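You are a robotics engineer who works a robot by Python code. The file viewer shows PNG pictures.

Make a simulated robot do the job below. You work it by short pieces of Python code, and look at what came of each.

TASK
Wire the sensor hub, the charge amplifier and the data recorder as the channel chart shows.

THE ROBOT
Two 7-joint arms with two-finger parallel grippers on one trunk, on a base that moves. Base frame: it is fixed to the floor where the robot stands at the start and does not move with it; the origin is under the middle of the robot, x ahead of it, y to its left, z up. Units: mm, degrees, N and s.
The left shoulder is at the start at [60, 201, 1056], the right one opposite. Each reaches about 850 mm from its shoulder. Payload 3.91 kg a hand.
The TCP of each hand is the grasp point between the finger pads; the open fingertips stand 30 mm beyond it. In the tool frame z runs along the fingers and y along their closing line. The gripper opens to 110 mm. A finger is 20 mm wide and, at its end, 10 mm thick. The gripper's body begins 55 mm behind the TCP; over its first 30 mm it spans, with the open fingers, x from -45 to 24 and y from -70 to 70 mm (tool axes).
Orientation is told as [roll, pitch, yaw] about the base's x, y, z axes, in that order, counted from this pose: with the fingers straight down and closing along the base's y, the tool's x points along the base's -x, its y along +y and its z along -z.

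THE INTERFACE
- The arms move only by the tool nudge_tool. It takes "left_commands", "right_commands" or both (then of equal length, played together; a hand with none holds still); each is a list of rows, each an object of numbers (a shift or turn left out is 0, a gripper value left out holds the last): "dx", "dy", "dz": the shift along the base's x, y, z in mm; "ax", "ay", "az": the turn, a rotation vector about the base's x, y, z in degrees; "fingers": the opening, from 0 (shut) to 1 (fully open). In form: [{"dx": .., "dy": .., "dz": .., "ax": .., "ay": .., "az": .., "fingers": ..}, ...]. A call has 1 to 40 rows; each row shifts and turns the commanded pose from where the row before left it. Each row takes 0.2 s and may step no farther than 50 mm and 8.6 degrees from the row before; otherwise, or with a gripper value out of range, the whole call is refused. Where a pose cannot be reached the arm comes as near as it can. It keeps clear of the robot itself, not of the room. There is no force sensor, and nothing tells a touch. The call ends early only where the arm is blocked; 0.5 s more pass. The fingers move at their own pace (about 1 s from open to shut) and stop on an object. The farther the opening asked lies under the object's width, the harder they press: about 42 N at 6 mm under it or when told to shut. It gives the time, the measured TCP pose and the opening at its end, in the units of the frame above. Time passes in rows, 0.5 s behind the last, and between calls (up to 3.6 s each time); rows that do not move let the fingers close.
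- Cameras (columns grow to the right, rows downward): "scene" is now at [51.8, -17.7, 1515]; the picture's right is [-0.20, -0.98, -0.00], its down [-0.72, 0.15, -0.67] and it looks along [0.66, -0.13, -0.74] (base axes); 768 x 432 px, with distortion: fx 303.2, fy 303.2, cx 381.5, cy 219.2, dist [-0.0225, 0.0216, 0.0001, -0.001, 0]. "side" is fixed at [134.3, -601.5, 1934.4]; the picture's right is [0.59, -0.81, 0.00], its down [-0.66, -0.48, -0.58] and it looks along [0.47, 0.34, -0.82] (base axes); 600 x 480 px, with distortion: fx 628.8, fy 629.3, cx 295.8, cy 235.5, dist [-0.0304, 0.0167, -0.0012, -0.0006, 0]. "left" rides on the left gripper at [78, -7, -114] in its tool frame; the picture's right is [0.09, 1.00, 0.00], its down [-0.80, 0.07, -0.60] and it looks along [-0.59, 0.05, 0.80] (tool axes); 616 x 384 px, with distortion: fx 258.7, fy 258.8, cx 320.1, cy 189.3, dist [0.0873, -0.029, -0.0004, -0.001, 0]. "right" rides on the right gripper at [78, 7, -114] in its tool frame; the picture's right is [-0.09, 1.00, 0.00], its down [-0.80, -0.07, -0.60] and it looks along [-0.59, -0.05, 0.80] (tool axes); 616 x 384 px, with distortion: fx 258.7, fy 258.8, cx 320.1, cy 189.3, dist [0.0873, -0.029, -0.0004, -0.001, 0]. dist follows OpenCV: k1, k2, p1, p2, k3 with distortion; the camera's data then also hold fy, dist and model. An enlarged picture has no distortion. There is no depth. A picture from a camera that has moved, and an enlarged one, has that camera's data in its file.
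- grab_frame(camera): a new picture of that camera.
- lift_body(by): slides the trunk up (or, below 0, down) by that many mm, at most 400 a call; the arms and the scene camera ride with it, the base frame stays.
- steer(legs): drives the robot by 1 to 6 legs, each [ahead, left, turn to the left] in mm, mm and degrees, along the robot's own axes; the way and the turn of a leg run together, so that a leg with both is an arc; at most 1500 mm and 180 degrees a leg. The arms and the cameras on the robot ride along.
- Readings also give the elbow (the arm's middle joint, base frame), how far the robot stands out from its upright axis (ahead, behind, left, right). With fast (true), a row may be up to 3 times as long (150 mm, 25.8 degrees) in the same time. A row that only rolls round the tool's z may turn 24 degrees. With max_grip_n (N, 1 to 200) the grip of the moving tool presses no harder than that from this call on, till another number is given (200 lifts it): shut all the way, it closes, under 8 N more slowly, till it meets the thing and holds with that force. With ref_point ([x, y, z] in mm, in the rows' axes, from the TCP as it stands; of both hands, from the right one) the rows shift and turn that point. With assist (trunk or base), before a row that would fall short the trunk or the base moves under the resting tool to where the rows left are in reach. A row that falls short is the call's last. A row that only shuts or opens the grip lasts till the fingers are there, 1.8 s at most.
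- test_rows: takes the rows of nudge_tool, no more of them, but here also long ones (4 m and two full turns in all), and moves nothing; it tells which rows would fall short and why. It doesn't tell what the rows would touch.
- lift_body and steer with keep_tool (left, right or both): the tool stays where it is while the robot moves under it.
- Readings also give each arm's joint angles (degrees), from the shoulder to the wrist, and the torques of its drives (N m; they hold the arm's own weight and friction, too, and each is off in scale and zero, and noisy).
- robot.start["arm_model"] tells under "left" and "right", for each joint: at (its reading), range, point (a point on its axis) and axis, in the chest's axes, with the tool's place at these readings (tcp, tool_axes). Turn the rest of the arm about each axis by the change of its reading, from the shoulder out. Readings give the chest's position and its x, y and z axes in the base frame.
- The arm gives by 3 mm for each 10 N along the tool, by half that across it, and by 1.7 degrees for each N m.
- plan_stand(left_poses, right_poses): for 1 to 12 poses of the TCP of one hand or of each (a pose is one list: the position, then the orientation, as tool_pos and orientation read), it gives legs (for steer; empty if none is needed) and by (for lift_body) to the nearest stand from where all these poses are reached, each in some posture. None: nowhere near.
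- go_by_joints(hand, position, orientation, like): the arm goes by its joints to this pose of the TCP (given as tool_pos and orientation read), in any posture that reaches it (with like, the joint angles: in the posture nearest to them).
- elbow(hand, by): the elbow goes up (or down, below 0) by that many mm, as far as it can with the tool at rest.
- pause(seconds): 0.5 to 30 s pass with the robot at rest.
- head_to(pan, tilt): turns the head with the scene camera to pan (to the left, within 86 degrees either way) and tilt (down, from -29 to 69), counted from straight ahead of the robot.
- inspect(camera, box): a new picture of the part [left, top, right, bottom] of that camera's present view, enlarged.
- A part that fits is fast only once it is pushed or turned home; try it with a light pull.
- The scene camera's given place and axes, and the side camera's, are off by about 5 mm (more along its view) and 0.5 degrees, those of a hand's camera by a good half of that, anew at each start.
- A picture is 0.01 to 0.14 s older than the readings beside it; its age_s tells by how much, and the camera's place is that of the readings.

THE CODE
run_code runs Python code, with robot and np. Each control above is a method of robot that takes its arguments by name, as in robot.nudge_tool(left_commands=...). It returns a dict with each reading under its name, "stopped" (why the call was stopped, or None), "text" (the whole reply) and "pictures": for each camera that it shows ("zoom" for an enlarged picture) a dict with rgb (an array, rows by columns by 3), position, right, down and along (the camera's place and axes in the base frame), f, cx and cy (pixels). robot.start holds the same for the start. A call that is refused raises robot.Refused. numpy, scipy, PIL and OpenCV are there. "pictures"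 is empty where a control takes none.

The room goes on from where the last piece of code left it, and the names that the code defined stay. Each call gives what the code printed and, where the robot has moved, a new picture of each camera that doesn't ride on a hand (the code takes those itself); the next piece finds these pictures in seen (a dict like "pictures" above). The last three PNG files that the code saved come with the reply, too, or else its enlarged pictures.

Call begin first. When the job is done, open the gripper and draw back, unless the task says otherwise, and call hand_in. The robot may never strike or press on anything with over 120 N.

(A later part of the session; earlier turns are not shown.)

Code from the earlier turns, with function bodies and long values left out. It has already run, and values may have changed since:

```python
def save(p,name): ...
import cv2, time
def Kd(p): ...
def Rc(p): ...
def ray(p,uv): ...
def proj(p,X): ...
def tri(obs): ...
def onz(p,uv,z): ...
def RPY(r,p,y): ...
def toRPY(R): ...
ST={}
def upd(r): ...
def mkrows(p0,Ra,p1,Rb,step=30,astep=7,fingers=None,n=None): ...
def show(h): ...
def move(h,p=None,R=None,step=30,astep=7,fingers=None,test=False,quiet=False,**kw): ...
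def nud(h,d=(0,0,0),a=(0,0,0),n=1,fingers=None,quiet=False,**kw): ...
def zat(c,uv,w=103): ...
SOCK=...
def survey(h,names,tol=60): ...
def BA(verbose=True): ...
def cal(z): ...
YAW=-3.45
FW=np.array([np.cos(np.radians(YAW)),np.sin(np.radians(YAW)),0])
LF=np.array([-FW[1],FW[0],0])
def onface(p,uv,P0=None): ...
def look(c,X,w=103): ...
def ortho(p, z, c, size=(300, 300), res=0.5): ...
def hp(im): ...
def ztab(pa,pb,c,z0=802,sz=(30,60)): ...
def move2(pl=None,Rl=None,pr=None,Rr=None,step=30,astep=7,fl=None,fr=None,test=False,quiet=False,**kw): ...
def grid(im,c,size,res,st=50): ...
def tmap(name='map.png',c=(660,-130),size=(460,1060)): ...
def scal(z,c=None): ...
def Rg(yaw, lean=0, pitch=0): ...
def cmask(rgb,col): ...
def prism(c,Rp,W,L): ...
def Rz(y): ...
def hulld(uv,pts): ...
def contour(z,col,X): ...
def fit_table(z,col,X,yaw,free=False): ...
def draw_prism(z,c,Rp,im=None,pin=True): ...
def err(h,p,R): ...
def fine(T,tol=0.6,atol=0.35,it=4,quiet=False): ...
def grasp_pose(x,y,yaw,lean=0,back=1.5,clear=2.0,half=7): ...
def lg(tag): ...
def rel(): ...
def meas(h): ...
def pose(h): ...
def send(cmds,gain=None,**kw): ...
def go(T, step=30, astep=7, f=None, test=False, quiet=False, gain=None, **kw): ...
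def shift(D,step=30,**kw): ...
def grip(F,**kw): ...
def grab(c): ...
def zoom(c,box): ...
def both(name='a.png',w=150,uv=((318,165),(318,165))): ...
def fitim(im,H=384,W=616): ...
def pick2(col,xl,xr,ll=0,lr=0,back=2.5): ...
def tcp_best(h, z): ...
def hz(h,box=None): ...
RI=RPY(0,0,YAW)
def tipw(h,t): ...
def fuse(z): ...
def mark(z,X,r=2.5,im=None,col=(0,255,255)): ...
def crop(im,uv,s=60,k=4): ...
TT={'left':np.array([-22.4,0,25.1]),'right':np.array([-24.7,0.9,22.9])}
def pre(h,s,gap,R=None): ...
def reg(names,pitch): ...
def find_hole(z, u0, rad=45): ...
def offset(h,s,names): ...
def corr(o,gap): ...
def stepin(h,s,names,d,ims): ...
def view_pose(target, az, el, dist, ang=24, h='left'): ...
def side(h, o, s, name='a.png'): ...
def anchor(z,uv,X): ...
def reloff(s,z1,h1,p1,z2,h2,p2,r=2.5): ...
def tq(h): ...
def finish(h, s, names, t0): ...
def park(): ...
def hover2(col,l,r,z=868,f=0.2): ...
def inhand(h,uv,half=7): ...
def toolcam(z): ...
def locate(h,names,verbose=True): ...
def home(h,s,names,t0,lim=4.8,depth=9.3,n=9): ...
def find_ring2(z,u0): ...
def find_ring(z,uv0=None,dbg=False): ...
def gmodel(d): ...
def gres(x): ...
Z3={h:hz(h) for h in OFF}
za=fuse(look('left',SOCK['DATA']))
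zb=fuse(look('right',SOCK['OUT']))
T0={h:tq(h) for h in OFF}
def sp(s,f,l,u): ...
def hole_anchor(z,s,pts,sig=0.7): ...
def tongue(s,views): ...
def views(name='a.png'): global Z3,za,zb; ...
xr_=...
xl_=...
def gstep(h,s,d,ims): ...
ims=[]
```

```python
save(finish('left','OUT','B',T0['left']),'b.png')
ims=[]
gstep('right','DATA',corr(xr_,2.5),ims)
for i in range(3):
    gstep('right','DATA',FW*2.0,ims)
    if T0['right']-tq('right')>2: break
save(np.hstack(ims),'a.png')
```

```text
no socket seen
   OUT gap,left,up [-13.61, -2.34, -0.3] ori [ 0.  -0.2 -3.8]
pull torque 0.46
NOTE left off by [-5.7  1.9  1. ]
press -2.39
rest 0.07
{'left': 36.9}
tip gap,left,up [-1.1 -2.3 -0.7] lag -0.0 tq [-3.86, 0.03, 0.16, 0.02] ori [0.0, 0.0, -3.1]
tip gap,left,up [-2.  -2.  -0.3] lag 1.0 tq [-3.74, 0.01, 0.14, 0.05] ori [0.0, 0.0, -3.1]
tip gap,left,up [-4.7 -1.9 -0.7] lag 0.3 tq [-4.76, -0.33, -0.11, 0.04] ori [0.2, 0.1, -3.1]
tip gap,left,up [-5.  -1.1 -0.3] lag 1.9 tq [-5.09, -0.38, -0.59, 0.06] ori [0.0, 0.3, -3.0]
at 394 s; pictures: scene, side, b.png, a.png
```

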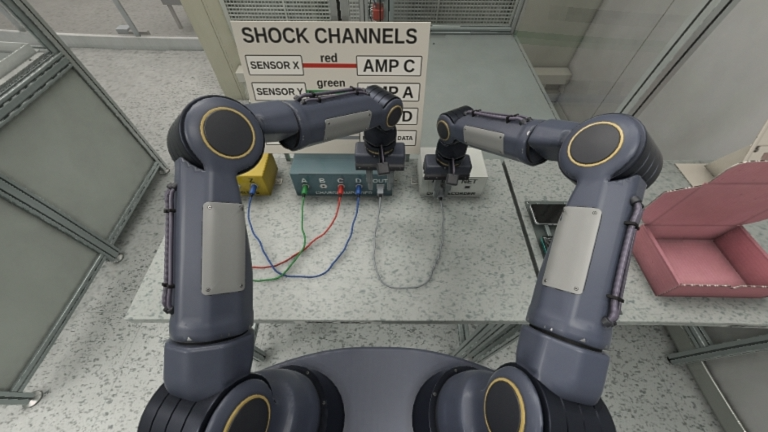

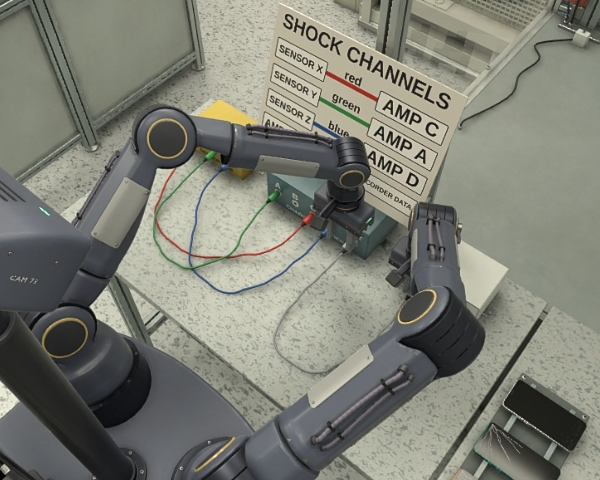

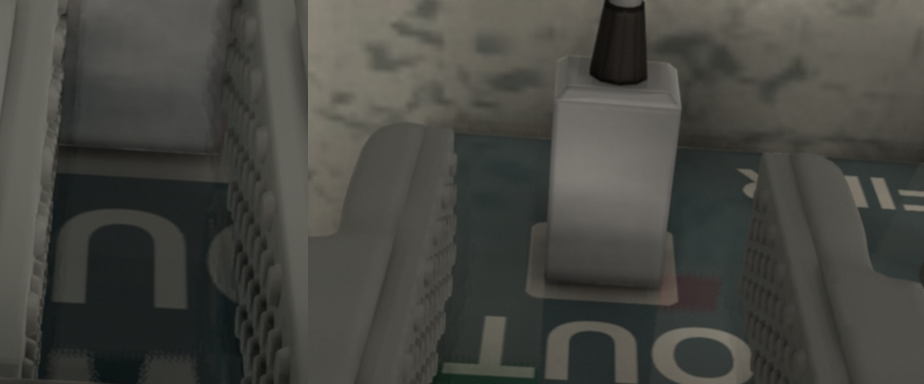

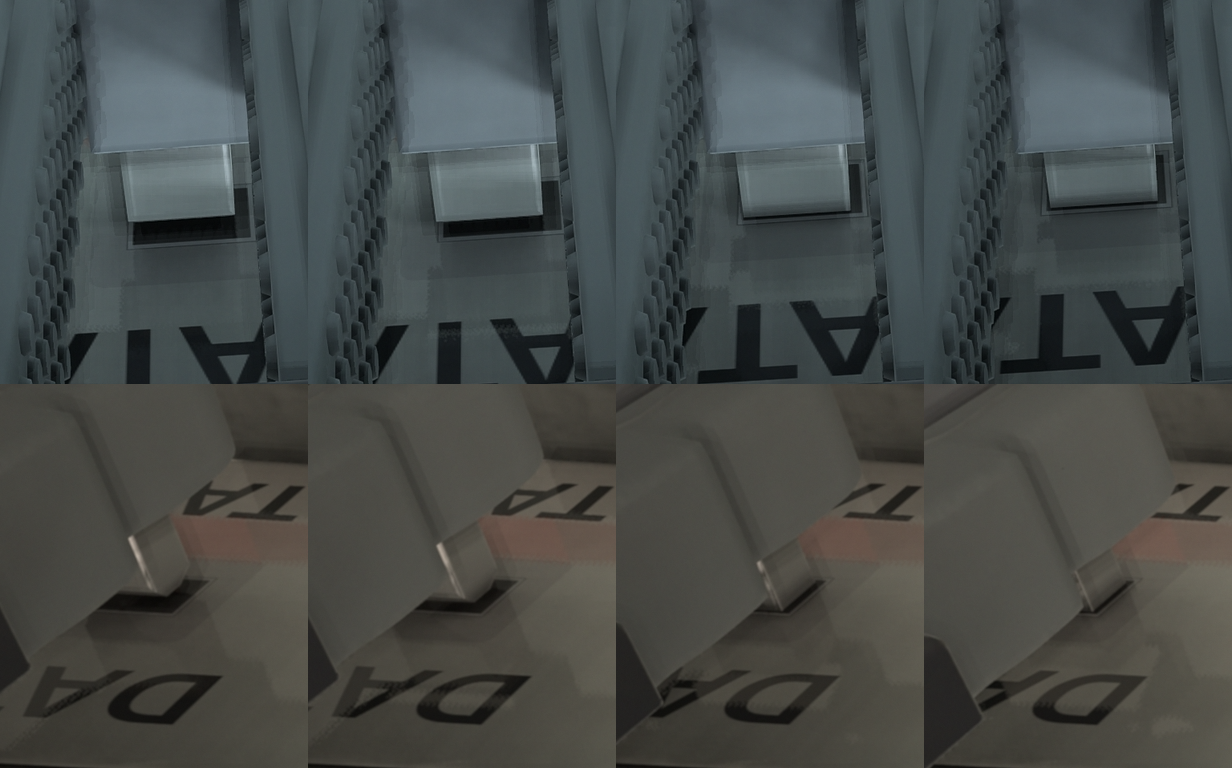

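```python
ims=[]
shift({'right':LF*0.6},quiet=True,gain=0)
for i in range(9):
    gstep('right','DATA',FW*2.5,ims)
    if T0['right']-tq('right')>4.8: break
save(np.hstack(ims[-5:]),'a.png')
```

```text
tip gap,left,up [-8.8 -1.4  0.3] lag 0.7 tq [-4.41, -0.12, -0.6, 0.01] ori [0.0, 0.1, -3.1]
tip gap,left,up [-10.2  -1.2   0.2] lag 1.7 tq [-6.07, -0.51, -1.43, 0.03] ori [0.0, 0.3, -3.1]
tip gap,left,up [-11.6  -2.   -0.6] lag 2.6 tq [-7.13, -0.59, -2.52, 0.0] ori [-0.2, 0.8, -3.2]
tip gap,left,up [-15.   -2.1  -0.2] lag 1.8 tq [-6.81, -0.72, -2.07, 0.03] ori [-0.1, 0.5, -3.1]
NOTE right off by [-3.5 -0.3  1. ]
tip gap,left,up [-16.   -1.4  -0.2] lag 3.2 tq [-7.25, -0.62, -2.7, 0.0] ori [-0.1, 0.7, -3.1]
NOTE right off by [-5.8 -0.2  1.2]
tip gap,left,up [-16.3  -1.3  -0.4] lag 5.2 tq [-9.91, -1.06, -5.01, -0.05] ori [-0.2, 1.2, -3.2]
at 401 s; pictures: scene, side, a.png
```

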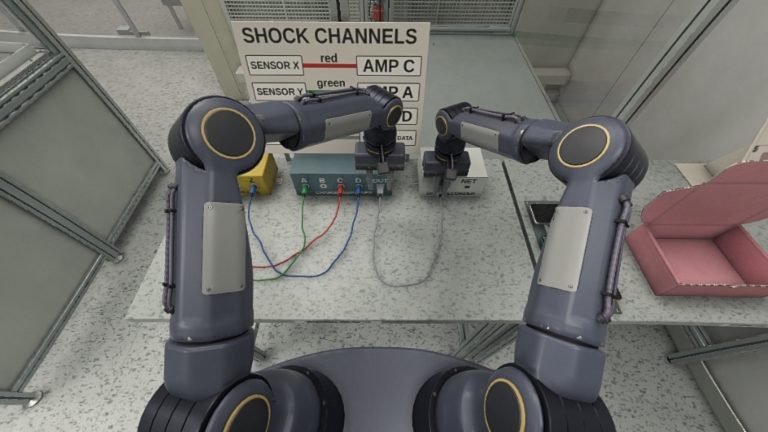

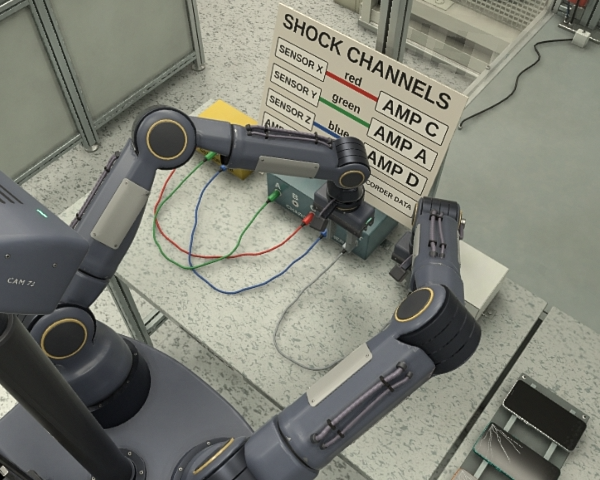

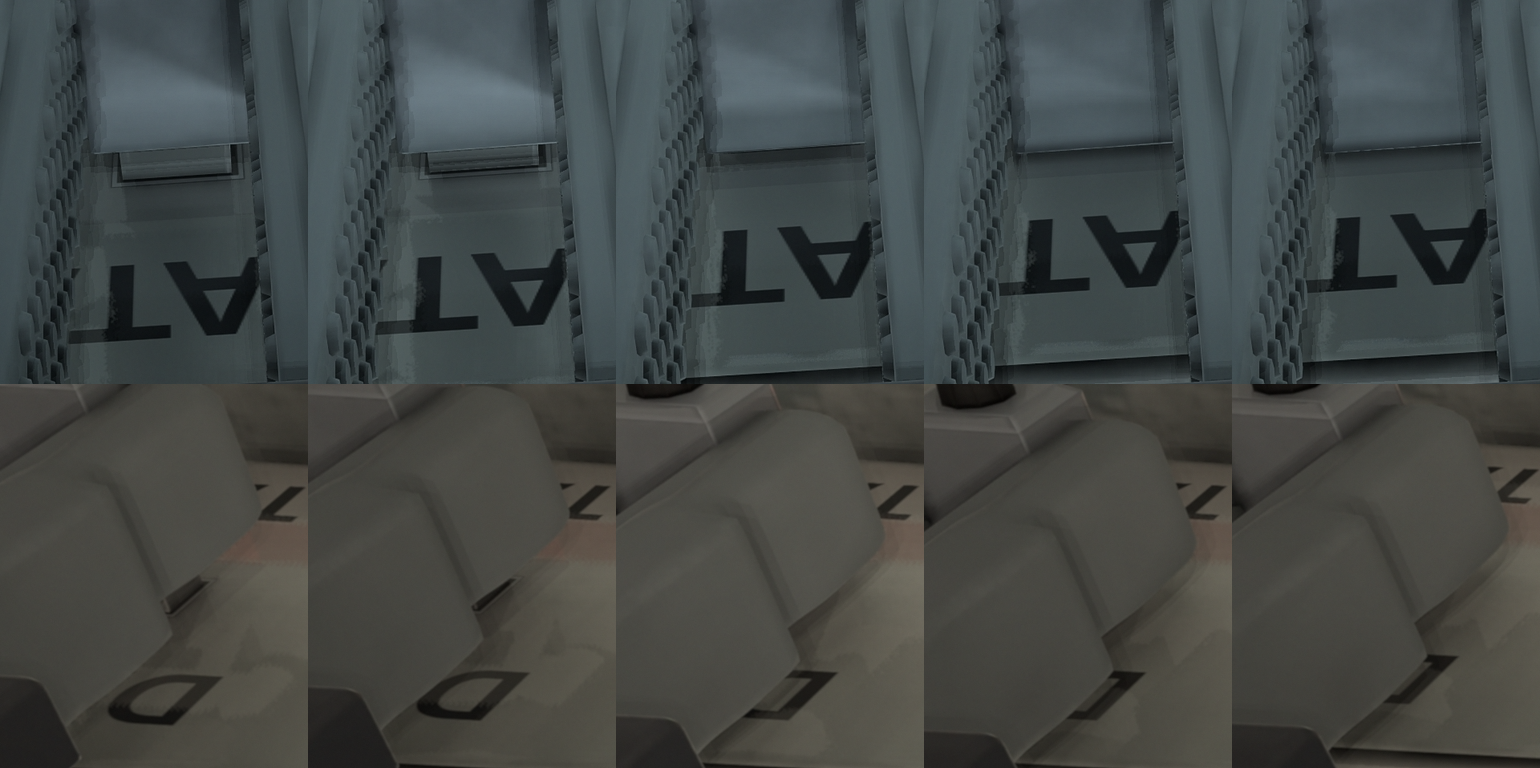

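```python
save(finish('right','DATA','B',T0['right']),'b.png')
go({'left':([740,-150,960],RI),'right':([735,-412,960],RI)},f={'left':1,'right':1},quiet=True)
tiles={}
def tile(h,s):
    z=look(h,SOCK[s]-FW*8,103); u=proj(z,SOCK[s]-FW*8); im=crop(z['rgb'],u,110,2)[::-1,::-1].copy(); cv2.putText(im,s,(10,30),0,1,(255,255,0),2); return im
# steep views: the camera nearly above the faces
Rv=RPY(0,12,YAW)
go({'right':([770,-412,945],Rv),'left':([785,-215,945],Rv)},quiet=True); upd(robot.pause(seconds=.5))
tiles['DATA']=tile('right','DATA')
for s in('OUT','D'): tiles[s]=tile('left',s)
go({'left':([790,-90,945],Rv)},quiet=True); upd(robot.pause(seconds=.5))
for s in('C','A'): tiles[s]=tile('left',s)
go({'left':([805,156,945],Rv)},quiet=True); upd(robot.pause(seconds=.5))
for s in 'XYZ': tiles[s]=tile('left',s)
save(np.vstack([np.hstack([tiles[s] for s in('X','Y','Z','A')]),np.hstack([tiles[s] for s in('C','D','OUT','DATA')])]),'a.png')
```

```text
no socket seen
   DATA gap,left,up [-14.94, -1.69, 0.23] ori [ 0.  -0.1 -3.2]
pull torque 0.84
NOTE right off by [-4.7 -0.3  1. ]
press -2.91
rest -0.63
{'right': 36.6}
at 419 s; pictures: scene, side, b.png, a.png
```

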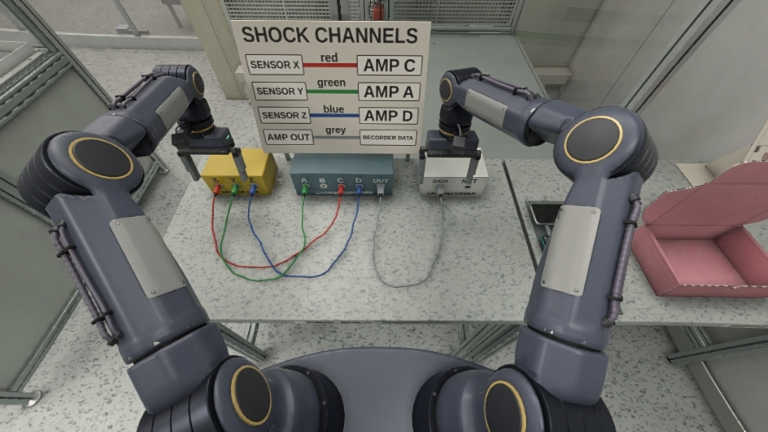

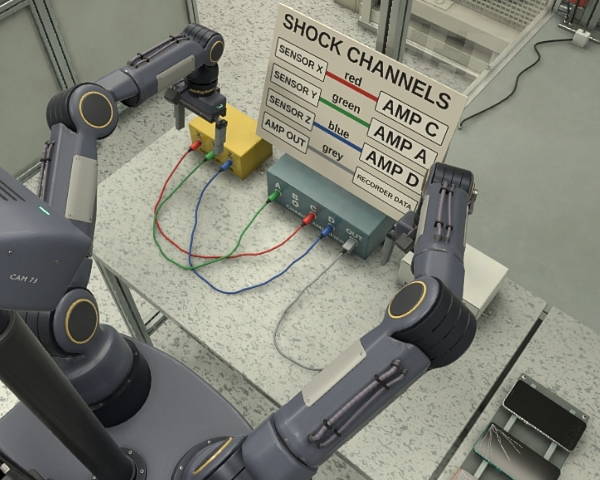

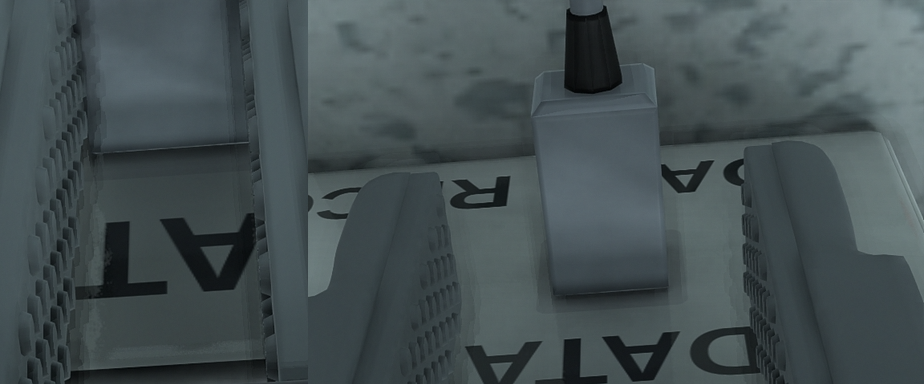

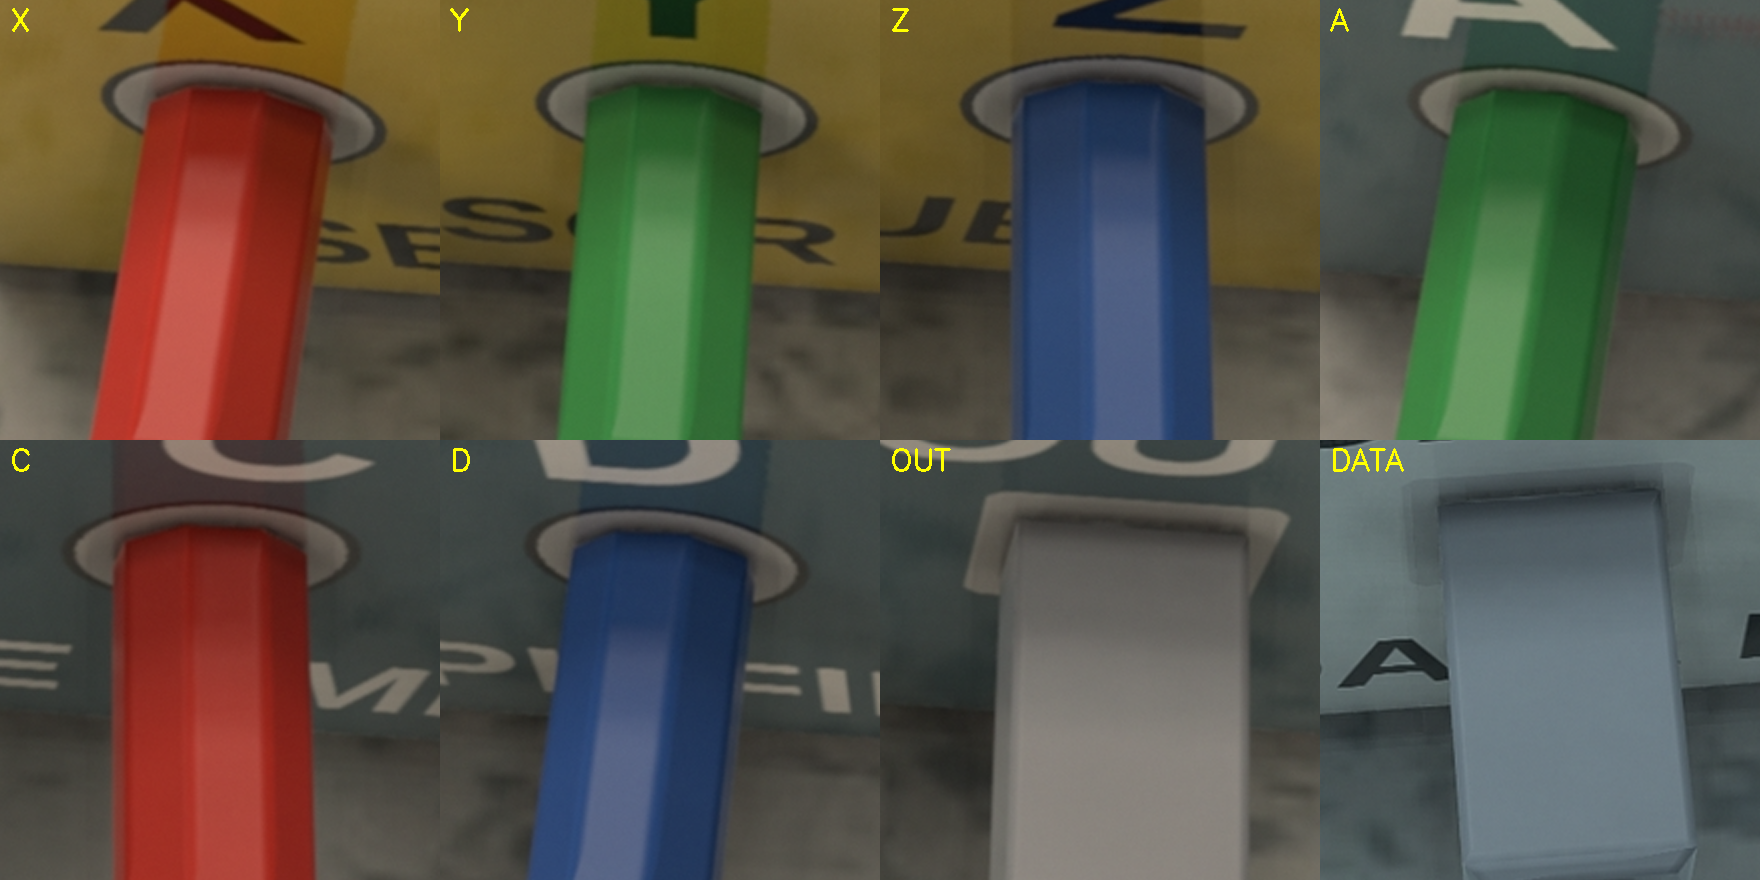

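```python
go({'left':([740,170,1030],RI),'right':([700,-430,1030],RI)},quiet=True)
go({'left':([560,200,1120],RI),'right':([520,-640,1120],RI)})
upd(robot.pause(seconds=3))
save(zoom('scene',[180,10,520,300]),'a.png'); save(zoom('side',[130,90,520,400]),'b.png')
```

```text
left pos [558.8, 199.5, 1119.4] ori [-0.1, -0.1, -3.3] w 109.3 q [48.5, -3.0, 22.1, 93.7, -16.9, 80.4, -24.8] elb [270.7, 84.8, 1377.3]
right pos [520.6, -639.3, 1120.8] ori [-0.2, -0.1, -3.6] w 110.0 q [37.0, -2.9, 16.7, 95.3, -18.3, 80.5, -18.2] elb [234.8, -524.4, 1374.6]
at 427 s; pictures: scene, side, a.png, b.png
```

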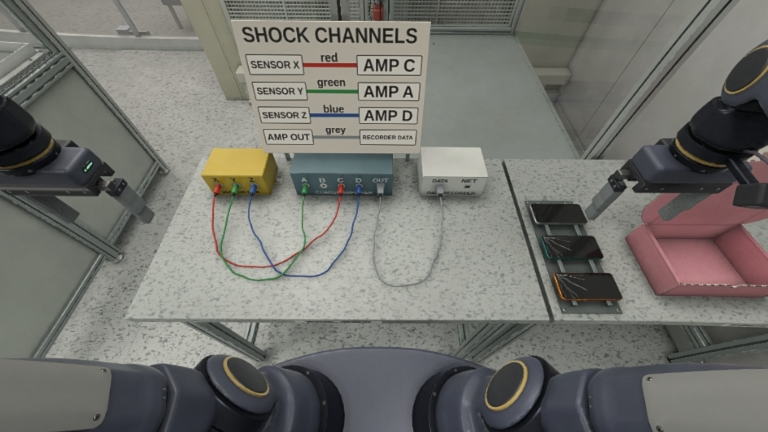

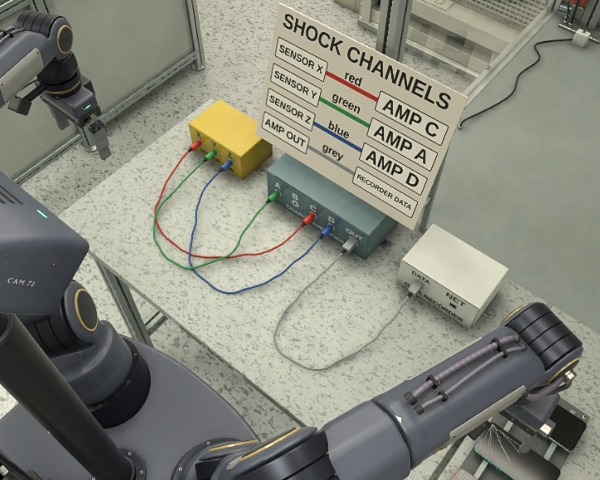

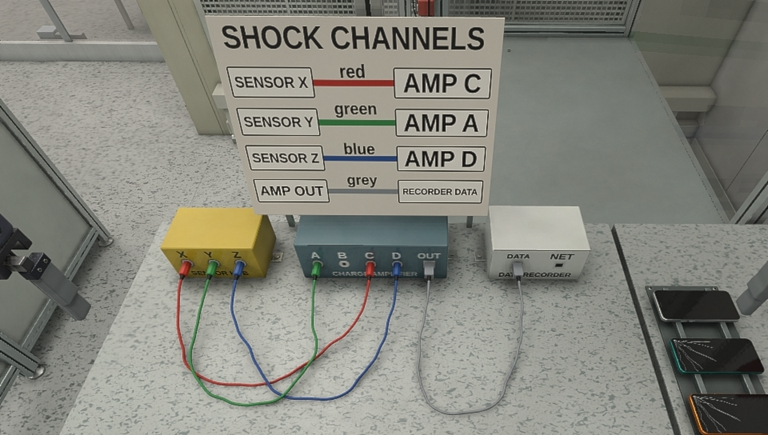

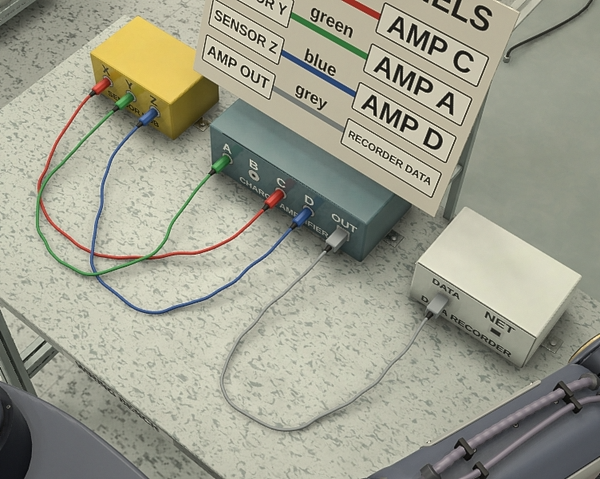

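Request:
hand_in()

```text
Handed in.
```

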